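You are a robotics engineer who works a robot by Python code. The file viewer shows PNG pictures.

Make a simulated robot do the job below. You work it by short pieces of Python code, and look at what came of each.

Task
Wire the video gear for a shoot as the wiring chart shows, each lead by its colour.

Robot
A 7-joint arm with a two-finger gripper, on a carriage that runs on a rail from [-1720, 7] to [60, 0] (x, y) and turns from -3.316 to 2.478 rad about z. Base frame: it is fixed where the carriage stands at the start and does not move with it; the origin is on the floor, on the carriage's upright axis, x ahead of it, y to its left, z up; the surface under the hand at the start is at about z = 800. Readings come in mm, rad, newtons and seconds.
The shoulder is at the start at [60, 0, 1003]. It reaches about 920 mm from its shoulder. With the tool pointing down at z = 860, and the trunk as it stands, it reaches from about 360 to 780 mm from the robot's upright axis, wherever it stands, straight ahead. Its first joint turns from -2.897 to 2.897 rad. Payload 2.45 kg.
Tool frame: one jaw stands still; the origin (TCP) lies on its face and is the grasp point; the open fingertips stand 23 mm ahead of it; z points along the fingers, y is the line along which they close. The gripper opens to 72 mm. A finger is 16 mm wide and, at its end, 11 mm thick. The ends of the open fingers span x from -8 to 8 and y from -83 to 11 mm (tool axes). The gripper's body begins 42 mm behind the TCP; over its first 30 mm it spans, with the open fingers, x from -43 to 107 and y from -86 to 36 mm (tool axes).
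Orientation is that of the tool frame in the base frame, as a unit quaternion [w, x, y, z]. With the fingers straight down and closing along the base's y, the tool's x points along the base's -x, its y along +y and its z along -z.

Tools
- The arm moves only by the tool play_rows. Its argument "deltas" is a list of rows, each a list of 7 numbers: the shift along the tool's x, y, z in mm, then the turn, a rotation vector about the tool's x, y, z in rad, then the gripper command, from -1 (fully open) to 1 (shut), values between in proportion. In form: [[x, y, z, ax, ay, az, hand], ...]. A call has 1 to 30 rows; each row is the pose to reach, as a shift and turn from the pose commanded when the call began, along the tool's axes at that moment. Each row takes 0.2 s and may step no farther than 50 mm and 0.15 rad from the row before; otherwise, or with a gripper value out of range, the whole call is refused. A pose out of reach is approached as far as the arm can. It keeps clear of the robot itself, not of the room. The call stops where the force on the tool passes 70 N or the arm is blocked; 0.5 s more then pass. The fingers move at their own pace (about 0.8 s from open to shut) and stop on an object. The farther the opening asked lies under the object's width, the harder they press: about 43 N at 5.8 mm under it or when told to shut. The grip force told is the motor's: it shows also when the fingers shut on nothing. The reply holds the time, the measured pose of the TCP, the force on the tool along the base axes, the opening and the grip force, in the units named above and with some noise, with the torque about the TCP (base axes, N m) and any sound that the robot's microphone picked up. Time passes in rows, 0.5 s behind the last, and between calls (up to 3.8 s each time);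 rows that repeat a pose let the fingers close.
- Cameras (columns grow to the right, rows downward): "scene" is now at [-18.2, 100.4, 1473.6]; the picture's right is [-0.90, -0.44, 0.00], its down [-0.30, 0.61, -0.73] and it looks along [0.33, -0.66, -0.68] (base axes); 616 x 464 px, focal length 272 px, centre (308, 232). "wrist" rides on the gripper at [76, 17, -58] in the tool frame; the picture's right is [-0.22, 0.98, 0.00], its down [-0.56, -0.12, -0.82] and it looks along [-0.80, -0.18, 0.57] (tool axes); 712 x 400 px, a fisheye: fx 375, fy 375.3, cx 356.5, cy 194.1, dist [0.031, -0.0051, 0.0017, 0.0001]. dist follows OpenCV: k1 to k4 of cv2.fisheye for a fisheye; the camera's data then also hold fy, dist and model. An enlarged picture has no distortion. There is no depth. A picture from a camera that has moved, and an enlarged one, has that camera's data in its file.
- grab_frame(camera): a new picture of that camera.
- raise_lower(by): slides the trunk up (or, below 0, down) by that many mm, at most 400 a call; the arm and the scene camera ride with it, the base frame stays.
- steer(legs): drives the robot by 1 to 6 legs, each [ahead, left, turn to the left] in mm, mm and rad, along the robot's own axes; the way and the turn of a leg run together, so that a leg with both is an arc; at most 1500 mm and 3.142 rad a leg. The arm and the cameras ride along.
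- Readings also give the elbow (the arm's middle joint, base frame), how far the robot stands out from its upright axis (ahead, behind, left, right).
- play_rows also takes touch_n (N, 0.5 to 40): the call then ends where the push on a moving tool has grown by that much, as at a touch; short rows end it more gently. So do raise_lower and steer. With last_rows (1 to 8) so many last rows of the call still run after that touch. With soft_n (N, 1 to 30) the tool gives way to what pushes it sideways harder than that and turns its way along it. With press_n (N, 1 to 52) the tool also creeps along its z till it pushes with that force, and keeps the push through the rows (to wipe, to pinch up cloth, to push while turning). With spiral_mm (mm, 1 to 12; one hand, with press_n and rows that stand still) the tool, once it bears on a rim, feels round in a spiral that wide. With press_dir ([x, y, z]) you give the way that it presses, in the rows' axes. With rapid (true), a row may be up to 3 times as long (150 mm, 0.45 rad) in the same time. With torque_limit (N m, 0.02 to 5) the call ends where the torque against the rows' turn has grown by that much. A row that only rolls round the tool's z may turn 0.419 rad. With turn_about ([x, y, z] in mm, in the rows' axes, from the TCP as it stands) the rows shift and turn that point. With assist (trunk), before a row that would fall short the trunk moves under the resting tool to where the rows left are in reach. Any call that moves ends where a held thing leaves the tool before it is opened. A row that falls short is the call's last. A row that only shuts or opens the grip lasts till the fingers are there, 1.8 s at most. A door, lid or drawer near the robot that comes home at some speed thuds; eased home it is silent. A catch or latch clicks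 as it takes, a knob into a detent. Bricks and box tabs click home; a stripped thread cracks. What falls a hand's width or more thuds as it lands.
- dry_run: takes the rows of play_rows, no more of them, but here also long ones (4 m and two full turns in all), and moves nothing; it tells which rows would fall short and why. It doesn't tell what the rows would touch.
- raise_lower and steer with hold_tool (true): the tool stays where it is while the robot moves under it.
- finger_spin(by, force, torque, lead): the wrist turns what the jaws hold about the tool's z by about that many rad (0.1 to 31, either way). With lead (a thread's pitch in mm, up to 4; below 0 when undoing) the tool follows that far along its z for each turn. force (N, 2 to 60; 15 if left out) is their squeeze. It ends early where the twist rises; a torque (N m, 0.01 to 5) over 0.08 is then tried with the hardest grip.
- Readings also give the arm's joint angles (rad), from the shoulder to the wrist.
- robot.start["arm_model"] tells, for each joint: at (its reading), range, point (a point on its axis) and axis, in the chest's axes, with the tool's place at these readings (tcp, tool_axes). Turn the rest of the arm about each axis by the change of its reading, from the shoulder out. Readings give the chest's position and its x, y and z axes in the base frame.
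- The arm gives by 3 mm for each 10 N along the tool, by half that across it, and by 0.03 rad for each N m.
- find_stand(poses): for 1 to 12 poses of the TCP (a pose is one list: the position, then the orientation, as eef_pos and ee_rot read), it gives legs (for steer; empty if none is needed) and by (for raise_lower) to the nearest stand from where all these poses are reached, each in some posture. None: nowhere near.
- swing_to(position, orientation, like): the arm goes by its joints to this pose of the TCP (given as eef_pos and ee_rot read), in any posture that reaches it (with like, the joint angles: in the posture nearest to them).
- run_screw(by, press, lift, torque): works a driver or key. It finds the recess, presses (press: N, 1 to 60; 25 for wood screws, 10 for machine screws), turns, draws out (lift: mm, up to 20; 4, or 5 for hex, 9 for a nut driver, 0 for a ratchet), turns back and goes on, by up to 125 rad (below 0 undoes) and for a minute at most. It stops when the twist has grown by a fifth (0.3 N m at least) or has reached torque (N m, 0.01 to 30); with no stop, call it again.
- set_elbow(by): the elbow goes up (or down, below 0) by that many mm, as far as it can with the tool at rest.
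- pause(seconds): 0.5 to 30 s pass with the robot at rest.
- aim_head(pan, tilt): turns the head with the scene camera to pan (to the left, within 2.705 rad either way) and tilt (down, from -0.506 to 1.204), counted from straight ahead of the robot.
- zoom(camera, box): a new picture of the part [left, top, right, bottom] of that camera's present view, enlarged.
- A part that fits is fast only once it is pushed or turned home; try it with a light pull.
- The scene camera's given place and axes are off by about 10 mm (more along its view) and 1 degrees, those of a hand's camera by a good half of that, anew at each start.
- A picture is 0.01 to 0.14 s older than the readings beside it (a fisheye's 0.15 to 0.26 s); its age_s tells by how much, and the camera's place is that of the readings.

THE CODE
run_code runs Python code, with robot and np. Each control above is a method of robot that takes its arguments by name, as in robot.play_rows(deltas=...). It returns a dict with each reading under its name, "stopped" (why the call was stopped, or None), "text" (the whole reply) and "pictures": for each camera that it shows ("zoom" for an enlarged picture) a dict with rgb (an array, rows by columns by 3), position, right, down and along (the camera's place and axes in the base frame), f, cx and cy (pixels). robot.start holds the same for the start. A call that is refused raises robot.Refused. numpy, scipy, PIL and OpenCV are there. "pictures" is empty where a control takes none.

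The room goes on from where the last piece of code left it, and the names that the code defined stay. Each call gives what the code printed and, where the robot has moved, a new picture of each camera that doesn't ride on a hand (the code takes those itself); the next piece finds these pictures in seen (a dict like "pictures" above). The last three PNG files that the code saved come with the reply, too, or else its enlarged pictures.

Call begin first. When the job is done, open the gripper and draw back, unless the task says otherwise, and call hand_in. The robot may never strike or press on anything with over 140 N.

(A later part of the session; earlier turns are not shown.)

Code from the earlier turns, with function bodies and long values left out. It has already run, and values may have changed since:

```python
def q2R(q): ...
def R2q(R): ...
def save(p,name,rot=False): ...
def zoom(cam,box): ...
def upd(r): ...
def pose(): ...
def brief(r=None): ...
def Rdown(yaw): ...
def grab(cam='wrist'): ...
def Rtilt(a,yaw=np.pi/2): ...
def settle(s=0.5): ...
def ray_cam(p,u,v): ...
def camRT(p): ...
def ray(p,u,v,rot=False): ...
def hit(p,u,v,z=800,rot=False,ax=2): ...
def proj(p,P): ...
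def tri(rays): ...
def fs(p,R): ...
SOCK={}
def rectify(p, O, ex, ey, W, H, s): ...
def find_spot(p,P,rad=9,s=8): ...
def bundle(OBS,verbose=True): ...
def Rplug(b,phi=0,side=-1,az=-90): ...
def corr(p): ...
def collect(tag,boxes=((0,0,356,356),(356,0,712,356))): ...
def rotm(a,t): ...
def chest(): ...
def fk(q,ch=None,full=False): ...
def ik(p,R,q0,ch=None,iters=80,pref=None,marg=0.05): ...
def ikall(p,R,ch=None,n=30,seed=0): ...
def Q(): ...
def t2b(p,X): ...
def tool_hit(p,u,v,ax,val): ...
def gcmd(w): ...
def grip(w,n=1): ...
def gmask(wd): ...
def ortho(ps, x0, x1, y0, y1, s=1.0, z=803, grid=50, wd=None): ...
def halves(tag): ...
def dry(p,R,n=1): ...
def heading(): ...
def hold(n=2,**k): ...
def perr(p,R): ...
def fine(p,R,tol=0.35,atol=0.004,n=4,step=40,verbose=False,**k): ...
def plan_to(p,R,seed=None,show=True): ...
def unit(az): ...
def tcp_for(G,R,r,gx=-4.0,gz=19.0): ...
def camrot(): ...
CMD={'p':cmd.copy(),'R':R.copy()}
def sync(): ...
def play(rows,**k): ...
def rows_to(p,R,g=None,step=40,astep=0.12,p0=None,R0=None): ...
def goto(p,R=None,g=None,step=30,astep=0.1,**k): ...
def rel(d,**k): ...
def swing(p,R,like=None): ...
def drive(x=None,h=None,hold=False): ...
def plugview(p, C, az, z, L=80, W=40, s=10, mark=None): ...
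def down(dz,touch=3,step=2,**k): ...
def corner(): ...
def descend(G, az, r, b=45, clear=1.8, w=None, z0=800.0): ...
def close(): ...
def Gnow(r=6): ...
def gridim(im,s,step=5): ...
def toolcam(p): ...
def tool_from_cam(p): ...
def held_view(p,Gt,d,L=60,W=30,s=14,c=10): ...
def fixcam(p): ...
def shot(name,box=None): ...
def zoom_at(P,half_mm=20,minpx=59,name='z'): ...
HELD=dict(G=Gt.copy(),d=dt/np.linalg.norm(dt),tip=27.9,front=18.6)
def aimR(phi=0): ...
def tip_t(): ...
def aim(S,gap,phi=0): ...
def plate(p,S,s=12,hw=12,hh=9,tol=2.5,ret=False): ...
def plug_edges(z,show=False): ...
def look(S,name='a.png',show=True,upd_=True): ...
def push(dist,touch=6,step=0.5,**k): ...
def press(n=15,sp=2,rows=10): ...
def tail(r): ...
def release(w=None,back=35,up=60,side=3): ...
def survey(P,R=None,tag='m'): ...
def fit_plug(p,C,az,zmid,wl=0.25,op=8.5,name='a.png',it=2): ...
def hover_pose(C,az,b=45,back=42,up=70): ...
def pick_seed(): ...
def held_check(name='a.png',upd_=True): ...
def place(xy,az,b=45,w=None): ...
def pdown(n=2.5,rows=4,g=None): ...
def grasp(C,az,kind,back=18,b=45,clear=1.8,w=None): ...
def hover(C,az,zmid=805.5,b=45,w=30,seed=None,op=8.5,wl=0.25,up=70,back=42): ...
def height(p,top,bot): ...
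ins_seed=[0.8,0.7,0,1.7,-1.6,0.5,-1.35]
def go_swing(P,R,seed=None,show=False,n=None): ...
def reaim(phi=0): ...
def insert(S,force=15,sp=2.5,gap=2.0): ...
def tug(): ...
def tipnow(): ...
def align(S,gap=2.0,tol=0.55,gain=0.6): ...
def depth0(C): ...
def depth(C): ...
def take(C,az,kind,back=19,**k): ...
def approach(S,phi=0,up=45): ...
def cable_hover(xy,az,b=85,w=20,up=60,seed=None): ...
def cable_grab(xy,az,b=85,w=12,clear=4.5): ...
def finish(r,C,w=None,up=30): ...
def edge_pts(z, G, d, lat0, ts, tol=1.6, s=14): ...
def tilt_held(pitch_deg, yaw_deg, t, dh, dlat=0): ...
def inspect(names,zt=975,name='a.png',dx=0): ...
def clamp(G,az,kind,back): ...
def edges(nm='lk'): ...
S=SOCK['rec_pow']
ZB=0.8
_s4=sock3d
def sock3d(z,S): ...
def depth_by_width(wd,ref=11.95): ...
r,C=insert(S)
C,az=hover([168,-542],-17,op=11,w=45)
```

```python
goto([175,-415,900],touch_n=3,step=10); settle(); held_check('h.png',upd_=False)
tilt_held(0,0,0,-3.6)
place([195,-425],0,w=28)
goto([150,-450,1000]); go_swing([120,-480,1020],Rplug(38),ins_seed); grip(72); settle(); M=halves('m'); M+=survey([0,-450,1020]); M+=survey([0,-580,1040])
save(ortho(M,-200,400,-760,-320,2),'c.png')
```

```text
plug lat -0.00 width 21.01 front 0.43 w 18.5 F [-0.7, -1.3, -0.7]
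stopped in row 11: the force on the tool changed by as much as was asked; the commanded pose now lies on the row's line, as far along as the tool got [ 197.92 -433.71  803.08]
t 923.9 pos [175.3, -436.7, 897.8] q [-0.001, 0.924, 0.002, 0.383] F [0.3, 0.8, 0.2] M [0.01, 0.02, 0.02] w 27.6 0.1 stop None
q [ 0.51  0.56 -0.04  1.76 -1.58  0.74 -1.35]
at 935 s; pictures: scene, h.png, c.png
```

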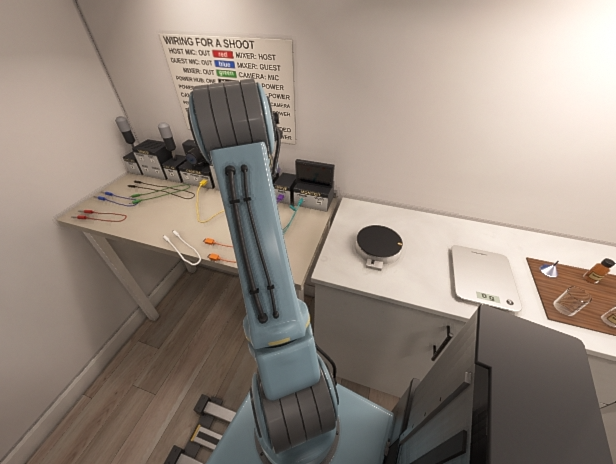

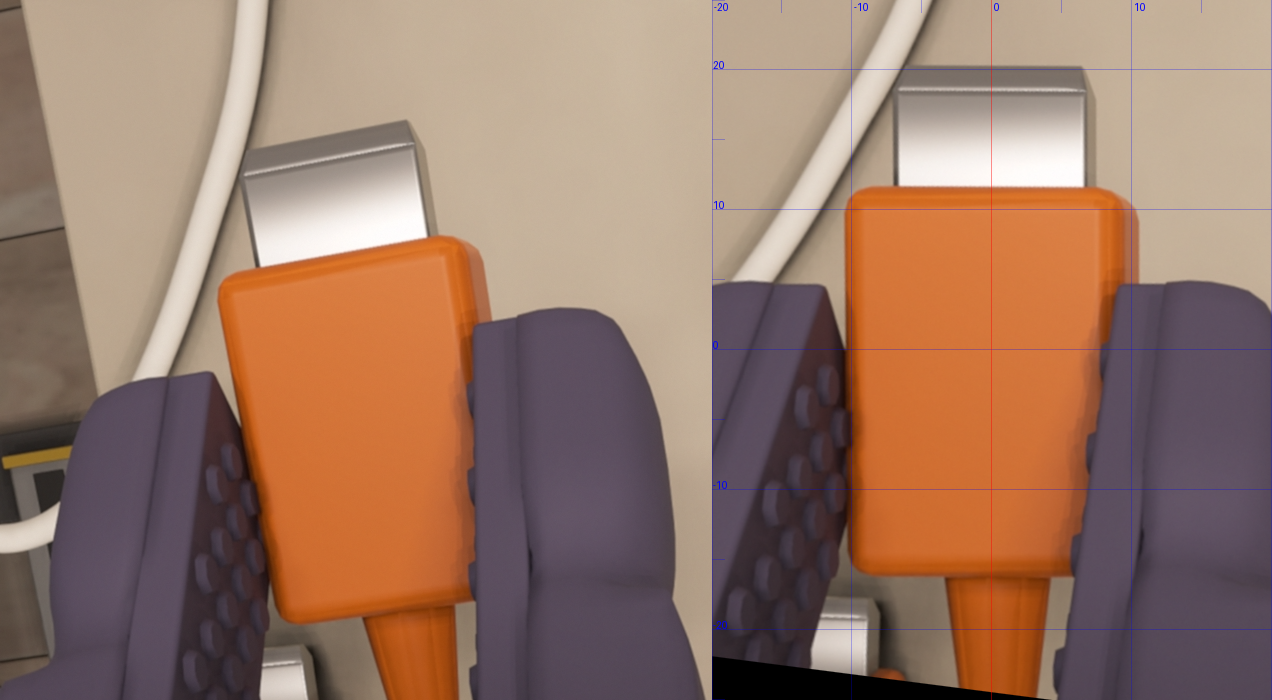

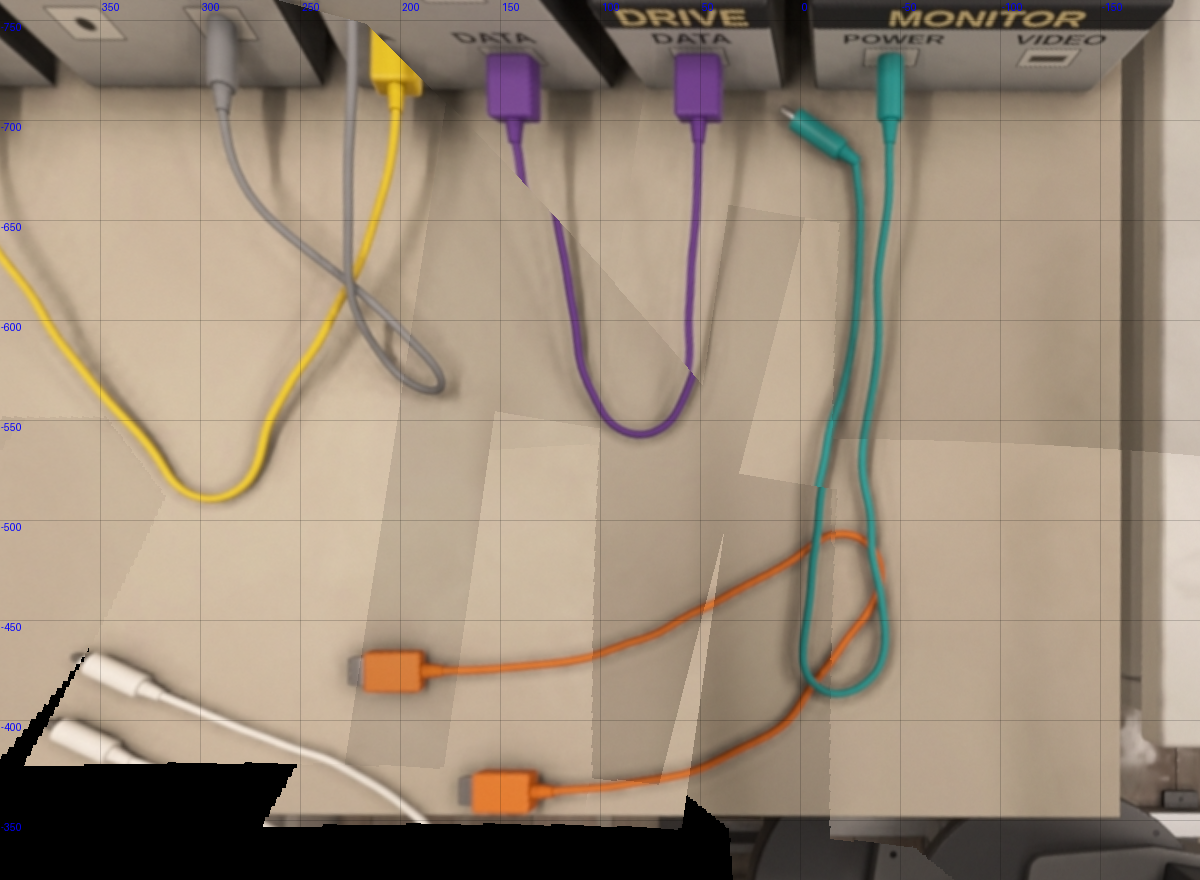

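```python
C,az=hover([148,-364],0,op=11,w=45)
```

```text
q [ 0.94  0.53  0.14  2.09 -1.47 -0.65 -2.18]
plug centre [ 144.7  -364.33  805.5 ] az -0.6 width 20.8 length 29.6
at 940 s; pictures: scene, a.png
```

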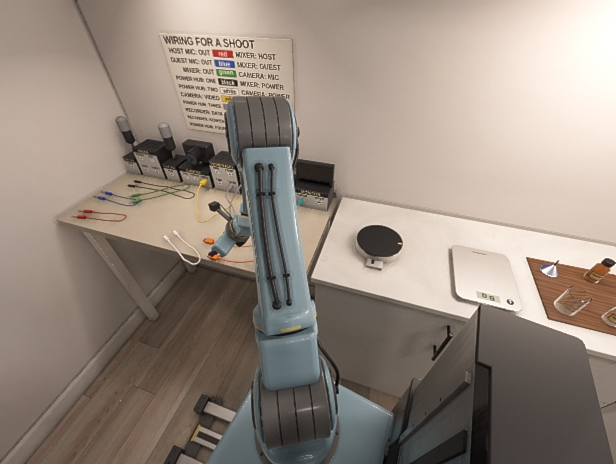

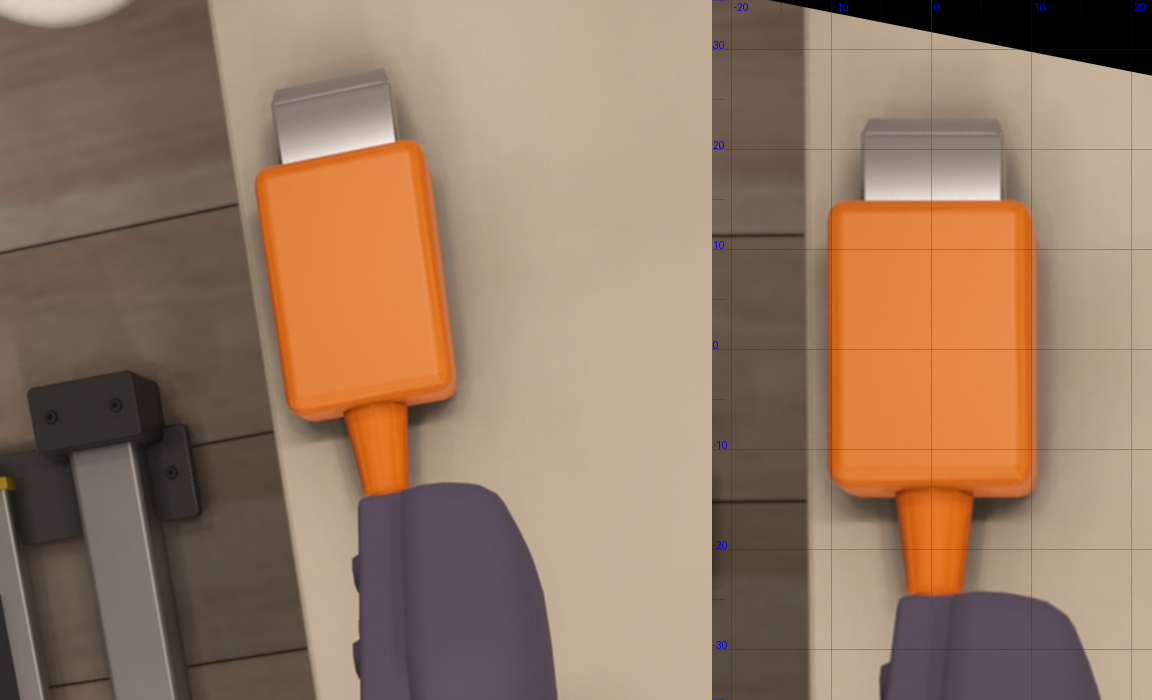

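```python
ok=grasp(C,az,'hdmi',back=18,clear=1.6,w=25); assert ok; HELD['r']+=0.95; HELD['rows']=(3.0,5.0)
held_check(None,upd_=False)
rel([0,-3,6],step=2,touch_n=5); held_check(None,upd_=False)
rel([0,-5,40],step=8,touch_n=5); held_check('h.png'); edges('h')
```

```text
err at 15 up [-1.77 -1.03 -0.32]
stopped in row 15: the force on the tool changed by as much as was asked; the commanded pose now lies on the row's line, as far along as the tool got corner [ 141.18 -376.51  799.97] aim [ 140.57 -375.78  800.  ] F [0.6, -0.3, 0.6]
pressed [ 141.08 -376.51  799.87] [1.0, -0.9, 2.5] [-0.07, -0.02, 2.14]
t 948.5 pos [129.7, -375.4, 820.8] q [0.002, 0.923, -0.005, 0.384] F [-0.9, 0.9, 2.3] M [0.06, 0.01, 0.02] w 18.8 42.7 stop None
corner [ 140.37 -375.51  798.91]
held [-3.25 -9.9  18.56] [0.7  0.   0.71]
plug lat -0.50 width 21.69 front 0.14 w 18.8 F [-1.4, 1.5, 3.4]
plug lat -0.48 width 21.71 front 0.16 w 18.8 F [0.5, -0.3, 0.2]
plug lat -0.47 width 21.72 front 0.23 w 18.8 F [-0.1, -0.4, -0.5]
h L [-10.91 -10.87 -10.79 -10.76 -10.7 ] slope -0.035 R [10.79 10.85 10.88] slope -0.031
at 953 s; pictures: scene, h.png
```

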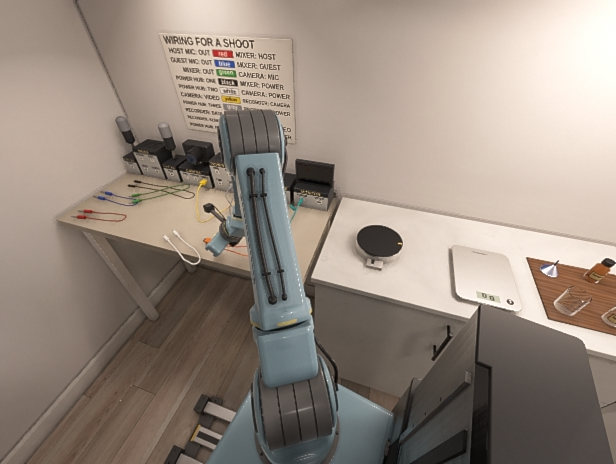

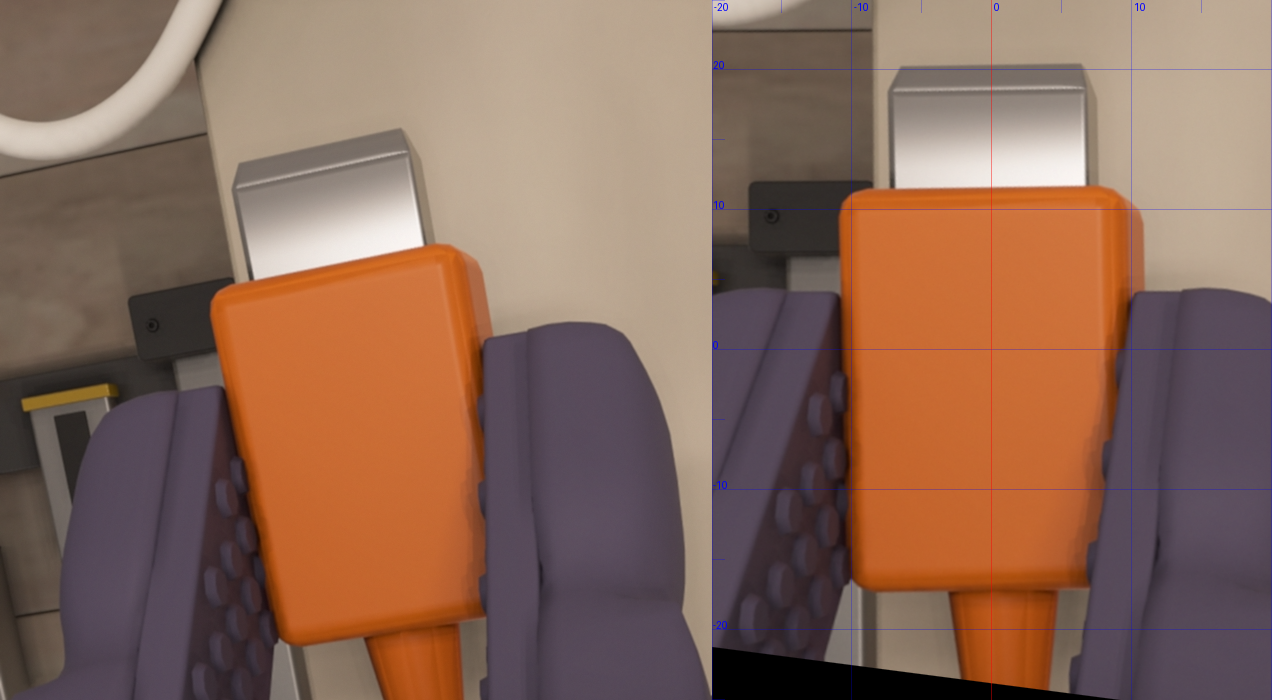

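```python
tilt_held(0,-1.5,15,0)
goto([100,-365,930],touch_n=3,step=12); 
drive(x=-430); goto([CMD['p'][0],-360,935]); drive(x=-540); brief(); save(shot('w'),'w.png')
goto([-115,-430,930],touch_n=3,step=12)
go_swing([-125,-520,940],Rplug(45),ins_seed); save(shot('w'),'b.png'); save(zoom('scene',[130,160,300,290]),'c.png')
```

```text
carriage [-427.9    1.1  999.8] -0.160381250645782
carriage [-538.1    1.6 1000.3] -0.1604799623635482
t 960.9 pos [-107.2, -360.9, 935.7] q [0.001, 0.924, -0.003, 0.382] F [-0.6, 0.7, -0.2] M [0.03, -0.03, 0.0] w 18.8 42.9 stop None
q [ 0.65  0.68 -0.02  1.77 -1.6   0.57 -1.26]
at 968 s; pictures: scene, w.png, b.png, c.png
```

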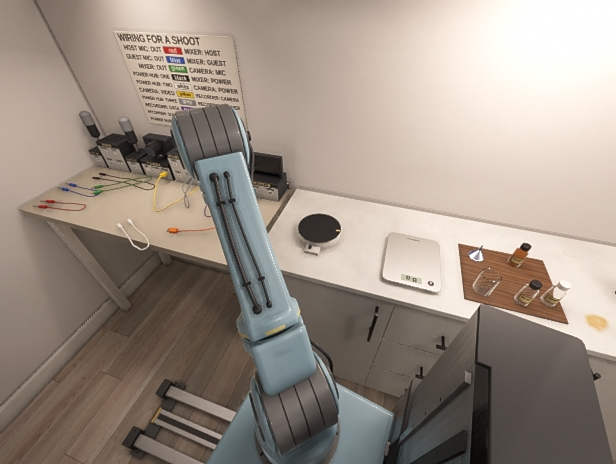

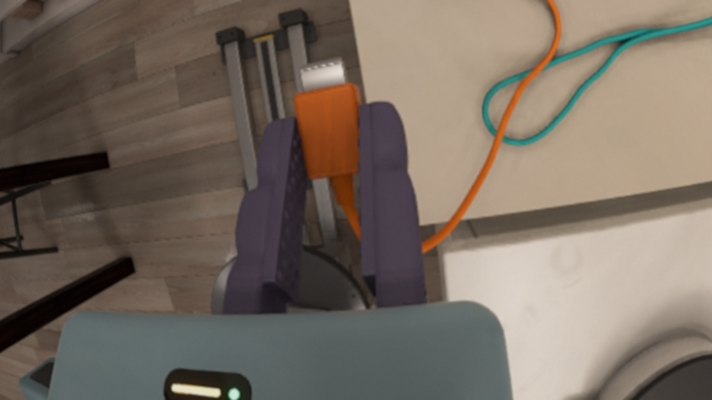

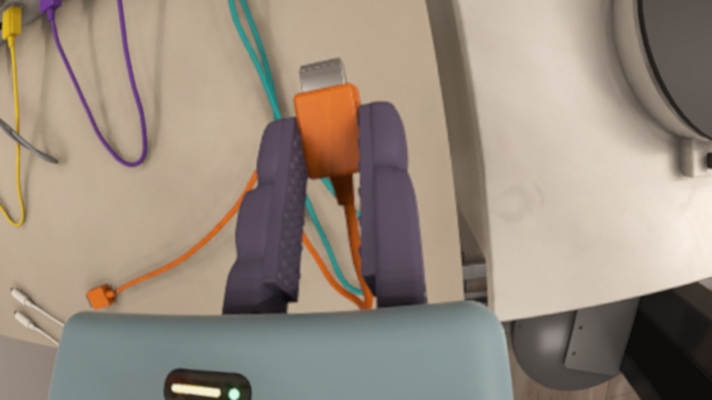

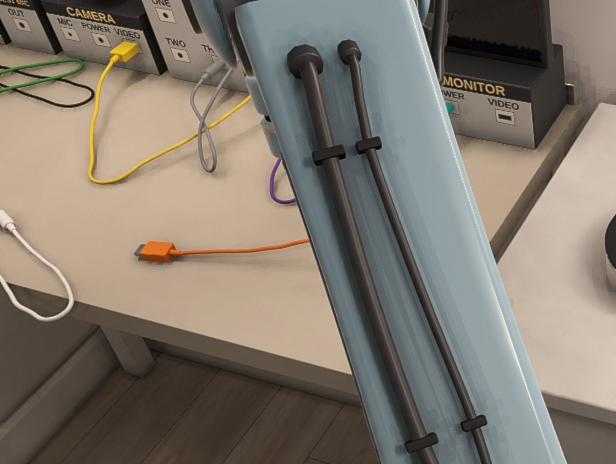

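```python
S=SOCK['mon_vid']; e,C=approach(S); edges()
```

```text
[ 0.83  1.05  0.03  1.24 -1.39  0.55 -1.62]
plug lat 0.12 width 21.70 front 0.27 | socket-S [ 2.99 -0.1  -0.86] [23.79 17.89  0.28] | tip-socket [-3.25 10.5   0.53] axis [  -0.14 -100.     -0.24] F [0.5, 0.5, -1.6]
lk L [-10.84 -10.85 -10.85 -10.87 -10.67] slope -0.022 R [10.84 10.85 10.84] slope -0.002
at 978 s; pictures: scene, a.png
```

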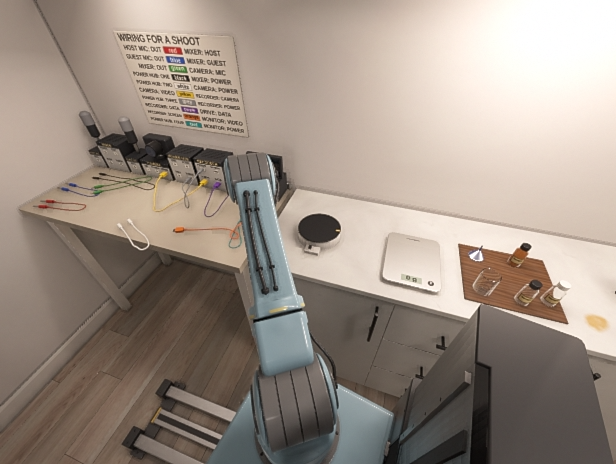

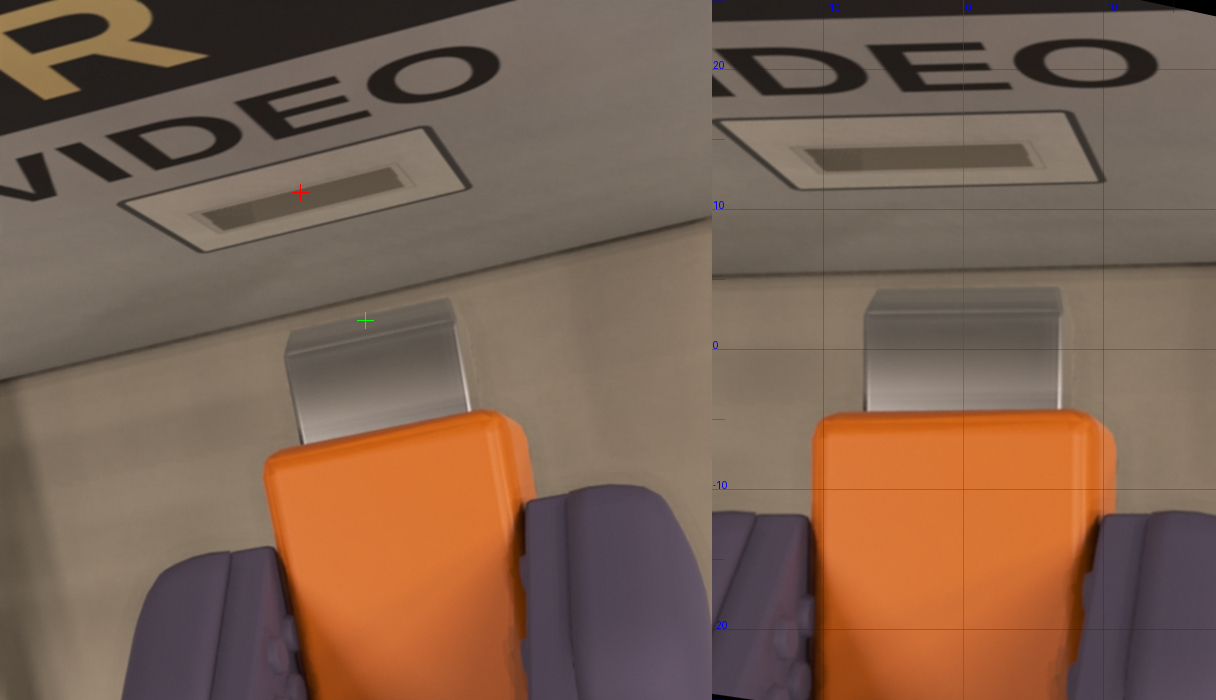

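```python
r,C=insert(S)
if finish(r,C,29):
    M=survey([-110,-570,1040]); drive(x=-380); M+=survey([60,-470,1040]); 
    save(ortho(M,-200,400,-760,-320,2),'c.png')
```

```text
plug lat 0.00 width 21.70 front 0.37 | socket-S [ 2.98 -0.13 -0.89] [23.79 17.89  0.28] | tip-socket [-3.25 10.55  0.56] axis [  -0.15 -100.01   -0.24] F [-0.7, -0.1, 0.7]
plug lat -0.01 width 21.69 front 0.42 | socket-S [ 2.31  1.1  -1.07] [23.79 17.92  0.26] | tip-socket [-1.36  8.32  0.72] axis [  -0.19 -100.     -0.27] F [-0.2, -0.8, -0.3]
   e [-0.3   8.17  1.07]
   e [-0.84  2.89 -0.8 ]
   e [-0.14  1.83  1.02]
   e [-0.13  1.88  1.06]
   e [ 0.25  2.04 -0.57]
   e [-1.39  2.42  0.27]
   e [0.92 1.54 0.34]
before [0.92 1.54 0.34]
touched [ 0.24 -0.21  0.2 ] ['ft_force: [-1.2, 1.2, 0.9]', 'moment: [-0.07, 0.04, -0.07]', 'gripper_width: 18.8', 'gripper_force: 42.9', "stopped in row 7: the force on the tool changed by as much as was asked; the commanded pose now lies on the row's line, as far along as the tool got"]
['ft_force: [1.0, 0.2, 2.4]', 'mean force: [-0.66, 7.72, 1.77]', 'moment: [-0.07, -0.04, 0.0]', 'gripper_width: 18.8', 'gripper_force: 42.6', 'the tool went since the first touch: [-1.9, -6.4, -0.5]', 'heard: snap', 'stopped in row 10: it sank and bears again, or is held from two sides; the commanded pose is now the measured one']
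depth [-0.24 -8.19  0.13]
pull -4.3 N, gave 0.10 mm
seated True
t 1002.8 pos [-126.2, -668.7, 915.7] q [-0.271, -0.65, 0.652, -0.279] F [0.2, -0.5, 0.4] M [0.02, 0.0, 0.03] w 28.8 0.0 stop None
carriage [-379.5    1.7  999.6] -0.16230469363067662
at 1010 s; pictures: scene, a.png, c.png
```

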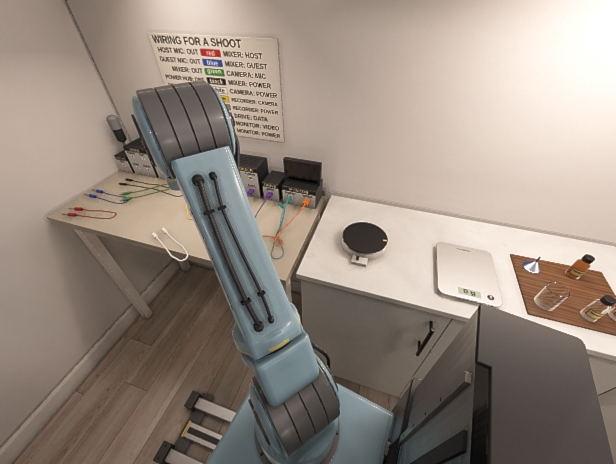

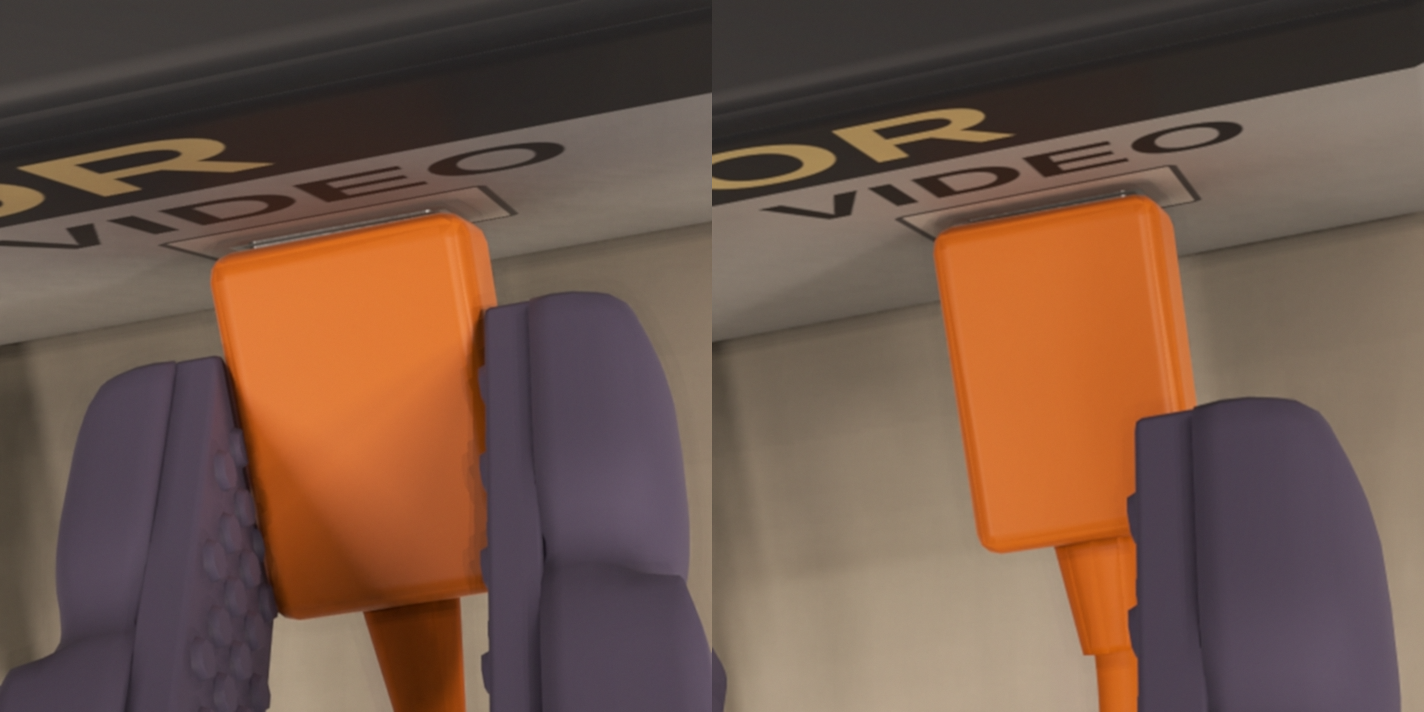

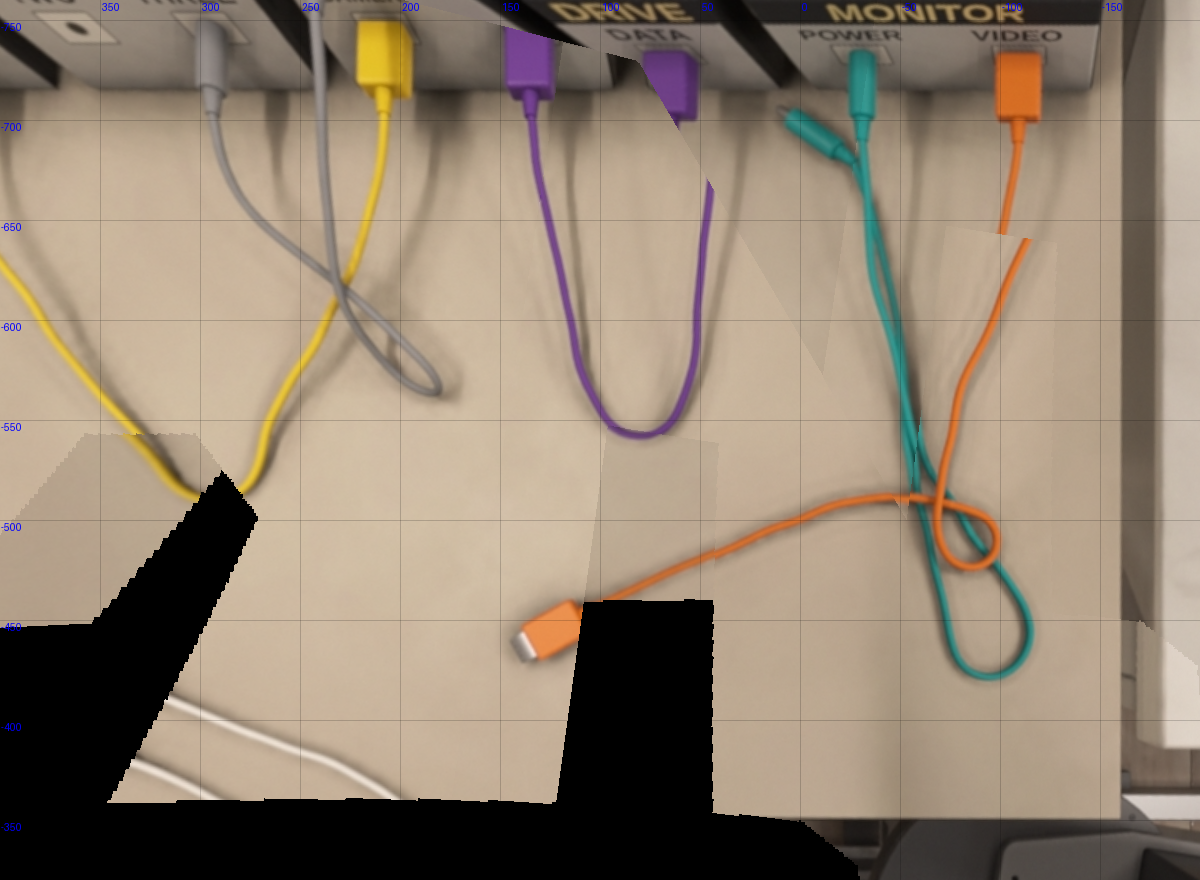

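```python
goto([-15,-590,960],Rplug(45)); settle(); a=shot('a',[250,0,550,300])
goto([-105,-590,960],Rplug(45)); settle(); b=shot('b',[100,0,400,300])
save(np.hstack([ortho([a],-110,50,-720,-480,3.5,z=802,grid=20,wd=False),ortho([b],-110,50,-720,-480,3.5,z=802,grid=20,wd=False)]),'a.png')
```

```text
at 1014 s; pictures: scene, a.png
```

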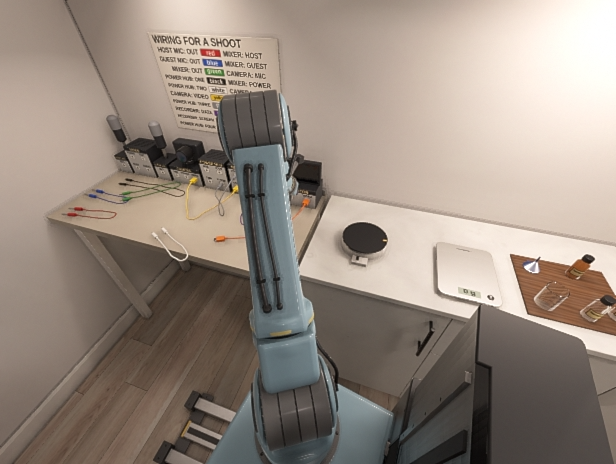

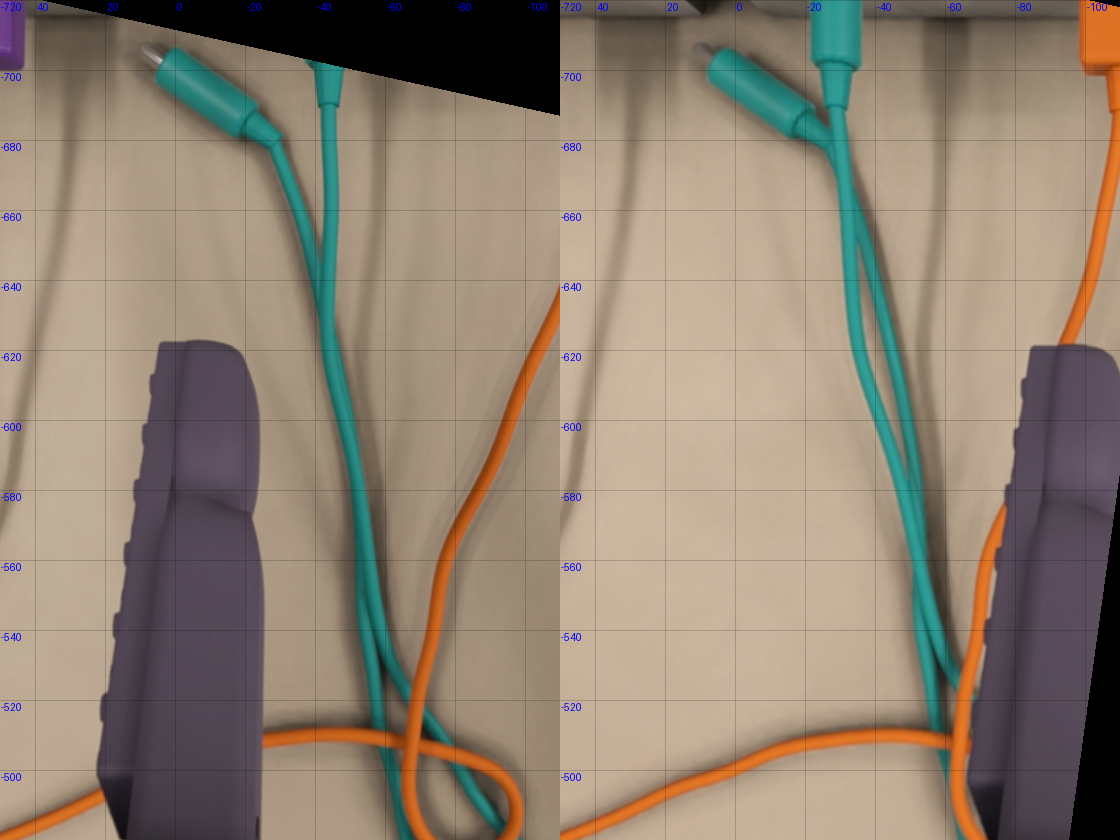

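```python
goto([-60,-480,980])
R=cable_hover([-71,-452],-78,w=30)
```

```text
q [ 1.29  0.59  0.56  1.85 -0.73  0.87 -2.63]
at 1022 s; pictures: scene, a.png
```

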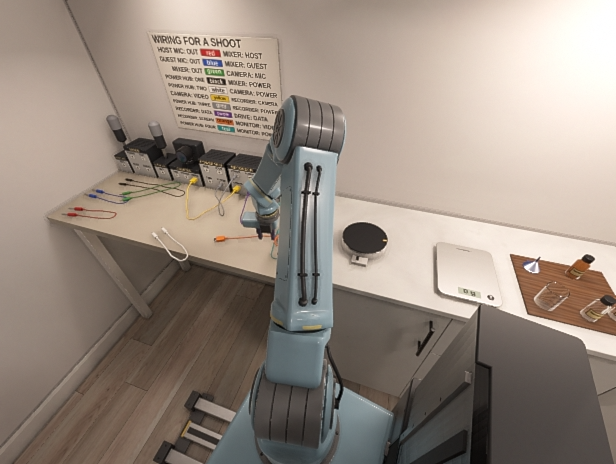

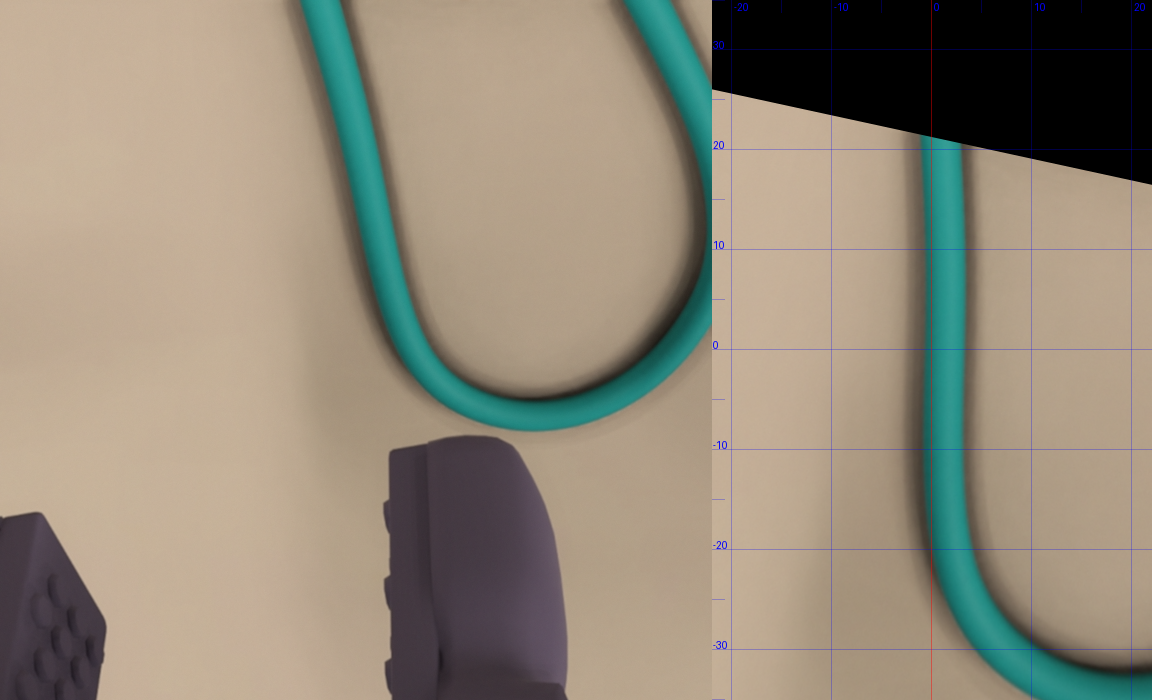

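```python
cable_grab(np.array([-71,-452,0])+unit(-168)*1.3,-78)
p0=CMD['p'].copy(); z0=p0[2]+3
goto([p0[0],p0[1],z0]); goto([-20,-420,z0],Rplug(85,0,-1,-90),step=8,touch_n=4); goto([55,-392,z0],Rplug(85,0,-1,-108),step=8,touch_n=4)
down(5,3,1); grip(14); goto(CMD['p']+CMD['R'][:,1]*2); rel([0,0,25],step=5); rel([0,-30,100])
go_swing([60,-520,1020],Rplug(38),ins_seed); grip(72); settle(); M=halves('m'); M+=survey([-60,-560,1020]); M+=survey([0,-440,1020])
save(ortho(M,-200,400,-760,-320,2),'c.png')
```

```text
touch [ -77.49 -446.59  801.51]
[ -78.57 -445.76  800.42]
t 1029.8 pos [-77.2, -451.7, 824.0] q [0.026, 0.777, -0.629, 0.032] F [0.5, 0.3, 4.1] M [0.02, -0.01, 0.02] w 2.4 43.1 stop None
STOP stopped in row 1: the held thing left the tool; the commanded pose is now the measured one
STOP stopped in row 11: the force on the tool changed by as much as was asked; the commanded pose now lies on the row's line, as far along as the tool got
q [ 0.58  0.59 -0.04  1.69 -1.55  0.69 -1.41]
at 1053 s; pictures: scene, c.png
```

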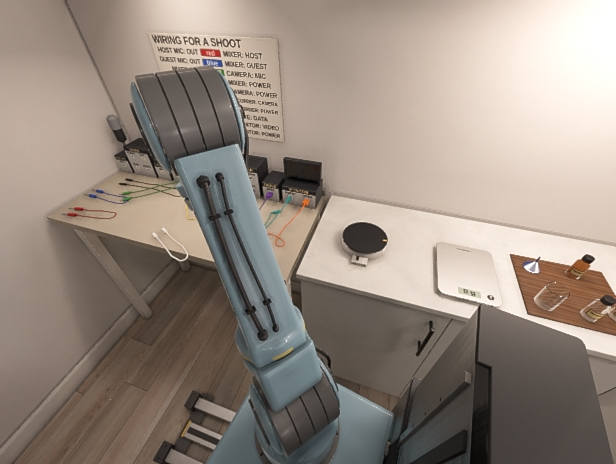

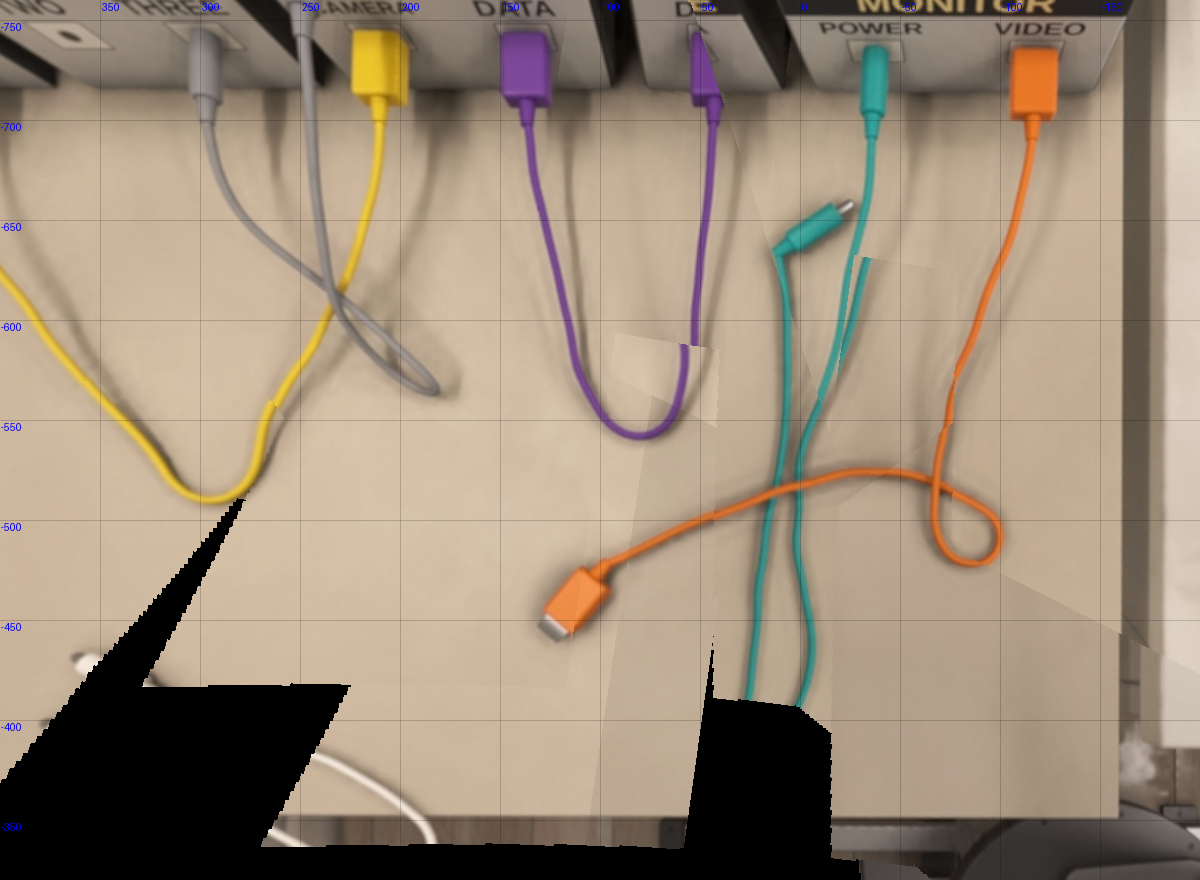

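```python
goto([20,-540,1000]); drive(x=-280)
P,R=hover_pose([-9,-647],-128,up=80); grip(30); goto(P+[0,0,40],R); goto(P,R); print(Q()); settle()
z=zoom_at([-9,-647,806],40); C,az=fit_plug(z,[-9,-647],-148,805.7); save(shot('w'),'w.png')
```

```text
carriage [-282.2    0.4 1000. ] -0.16363614260423687
[ 0.77  0.86 -0.1   1.51 -1.28  0.91 -1.37]
plug centre [  -8.01 -646.8   805.7 ] az -146.5 width 12.1 length 29.2
at 1060 s; pictures: scene, a.png, w.png
```

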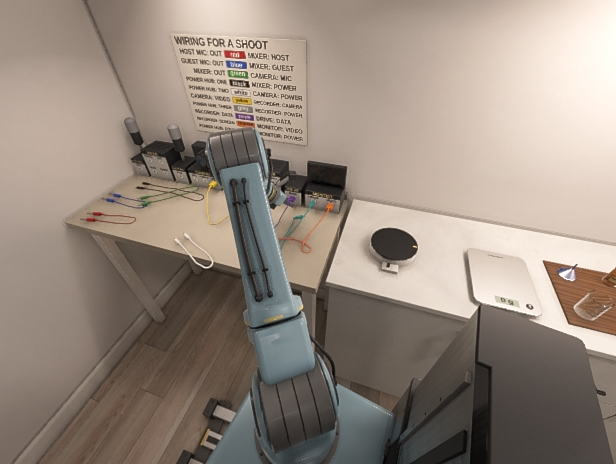

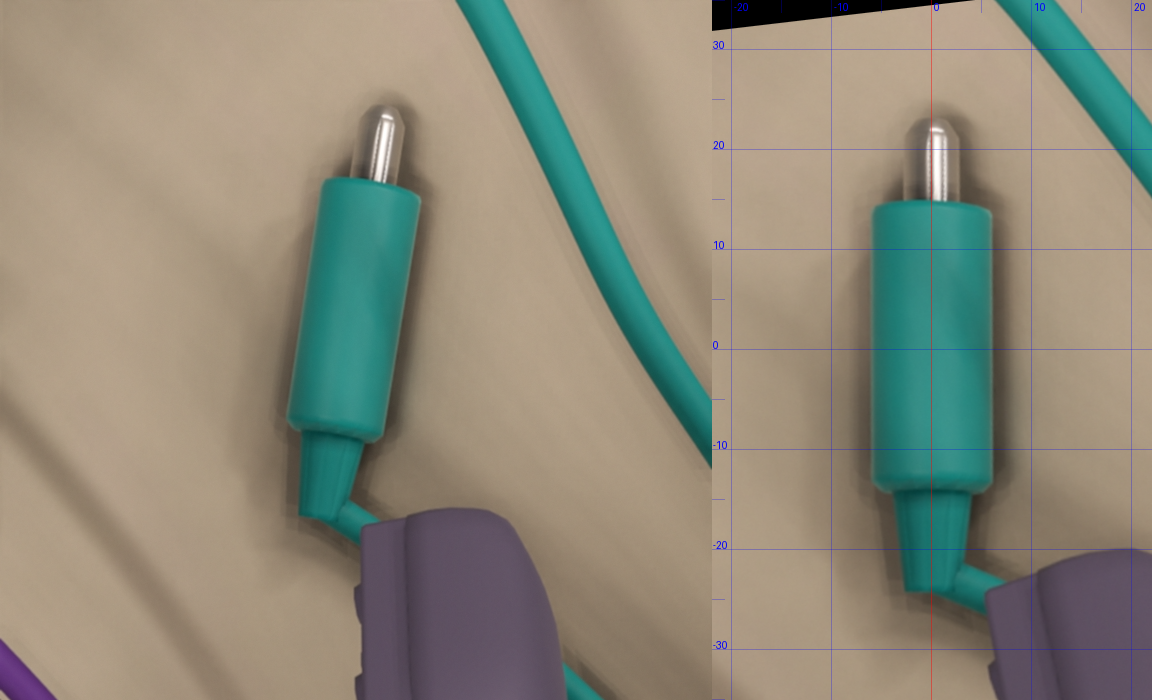

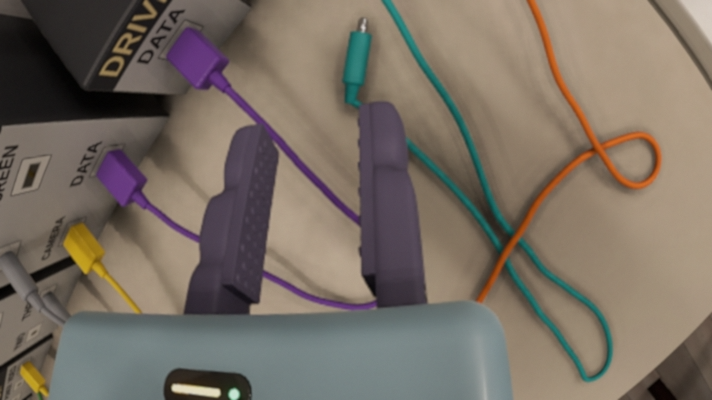

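```python
Gx=C+unit(az)*(14.1-18)
R=descend(Gx,-134,5.9,clear=3.0,w=22); print(corner())
if 797<corner()[2]<802:
    clamp(Gx,-134,'barrel',18); edges('h')
```

```text
err at 15 up [ 1.29  0.13 -0.42]
stopped in row 14: the force on the tool changed by as much as was asked; the commanded pose now lies on the row's line, as far along as the tool got corner [ -11.53 -637.88  800.39] aim [ -11.16 -638.46  800.  ] F [1.0, 0.7, -1.0]
[ -11.53 -637.88  800.39]
t 1068.9 pos [-5.1, -630.1, 821.9] q [-0.352, -0.361, 0.85, -0.152] F [-0.1, 0.6, 2.2] M [-0.01, 0.02, -0.01] w 9.9 43.0 stop None
corner [ -12.41 -637.84  800.  ]
plug lat 0.12 width 11.89 front -0.30 w 9.9 F [-0.5, -0.6, -0.3]
h L [-5.94 -5.94 -5.94 -5.94 -5.93] slope -0.002 R [5.94 5.94 5.94] slope -0.001
at 1073 s; pictures: scene, h.png
```

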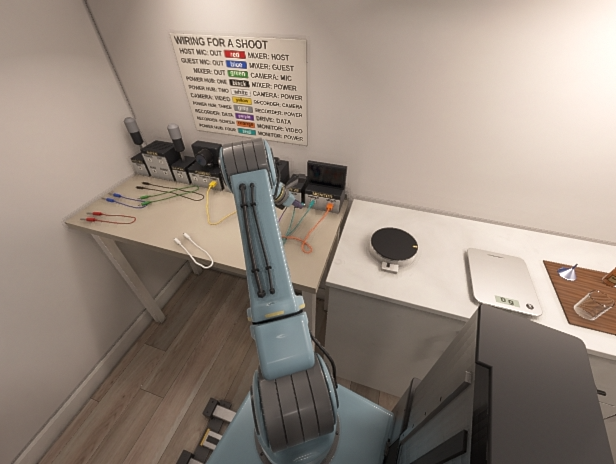

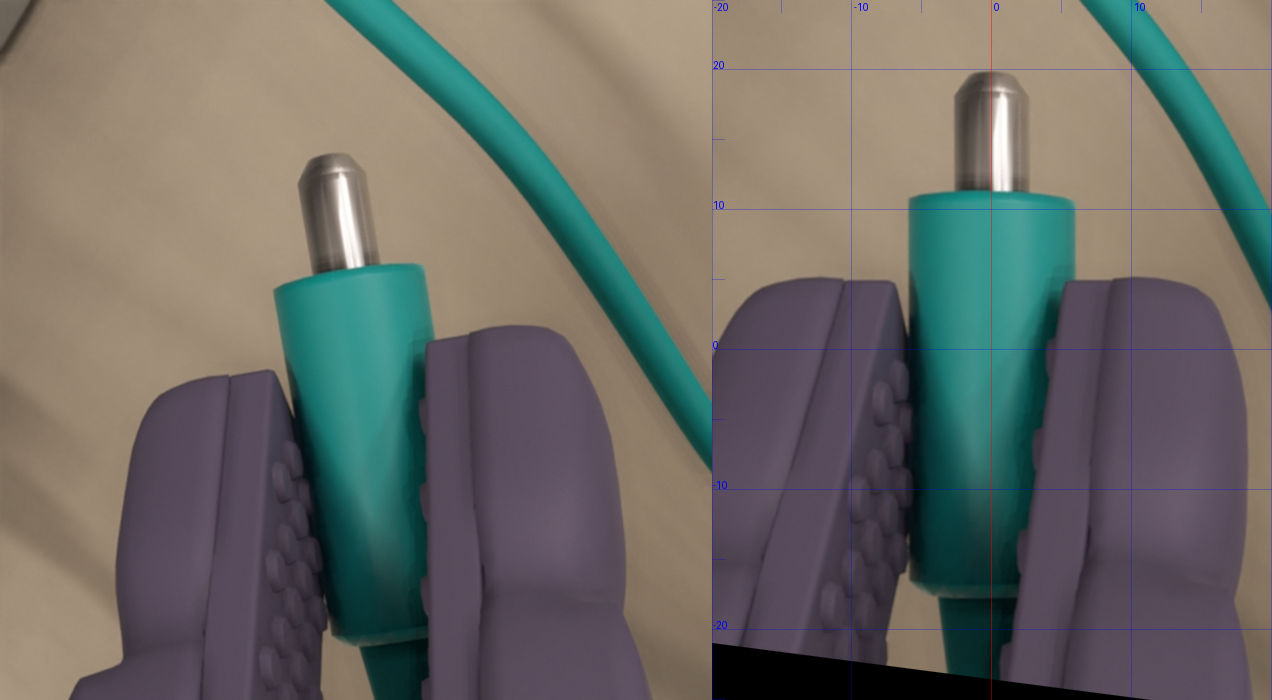

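```python
goto([20,-620,960],Rplug(45,0,-1,-110),touch_n=3,step=12); goto([110,-620,990],Rplug(45),touch_n=3,step=12); save(shot('w'),'w.png')
drive(x=-200); brief(); drive(x=-130); brief(); save(shot('w'),'b.png')
S=SOCK['hub4']; e,C=approach(S,up=30); edges()
```

```text
carriage [-200.3    1.   999.6] -0.16363614260423687
t 1082.6 pos [193.3, -622.4, 988.3] q [0.272, 0.654, -0.653, 0.269] F [0.2, 0.4, -0.1] M [0.01, 0.02, -0.01] w 9.9 42.8 stop None
carriage [-129.6    1.2  999.1] -0.16352119241392588
t 1084.3 pos [262.4, -621.4, 988.3] q [0.272, 0.654, -0.653, 0.269] F [0.3, 0.4, -0.7] M [0.0, 0.0, -0.01] w 9.9 42.7 stop None
[ 0.88  0.93  0.05  1.32 -1.33  0.52 -1.73]
plug lat 0.06 width 11.85 front 0.40 | socket-S [ 0.71 -0.12 -0.09] [23.79 17.75  0.3 ] | tip-socket [-1.45 11.16  1.04] axis [   0.09 -100.      0.32] F [0.6, 0.1, -0.5]
lk L [-5.92 -5.92 -5.93 -5.96 -5.97] slope 0.008 R [5.93 5.91 5.97] slope -0.013
at 1090 s; pictures: scene, w.png, b.png, a.png
```

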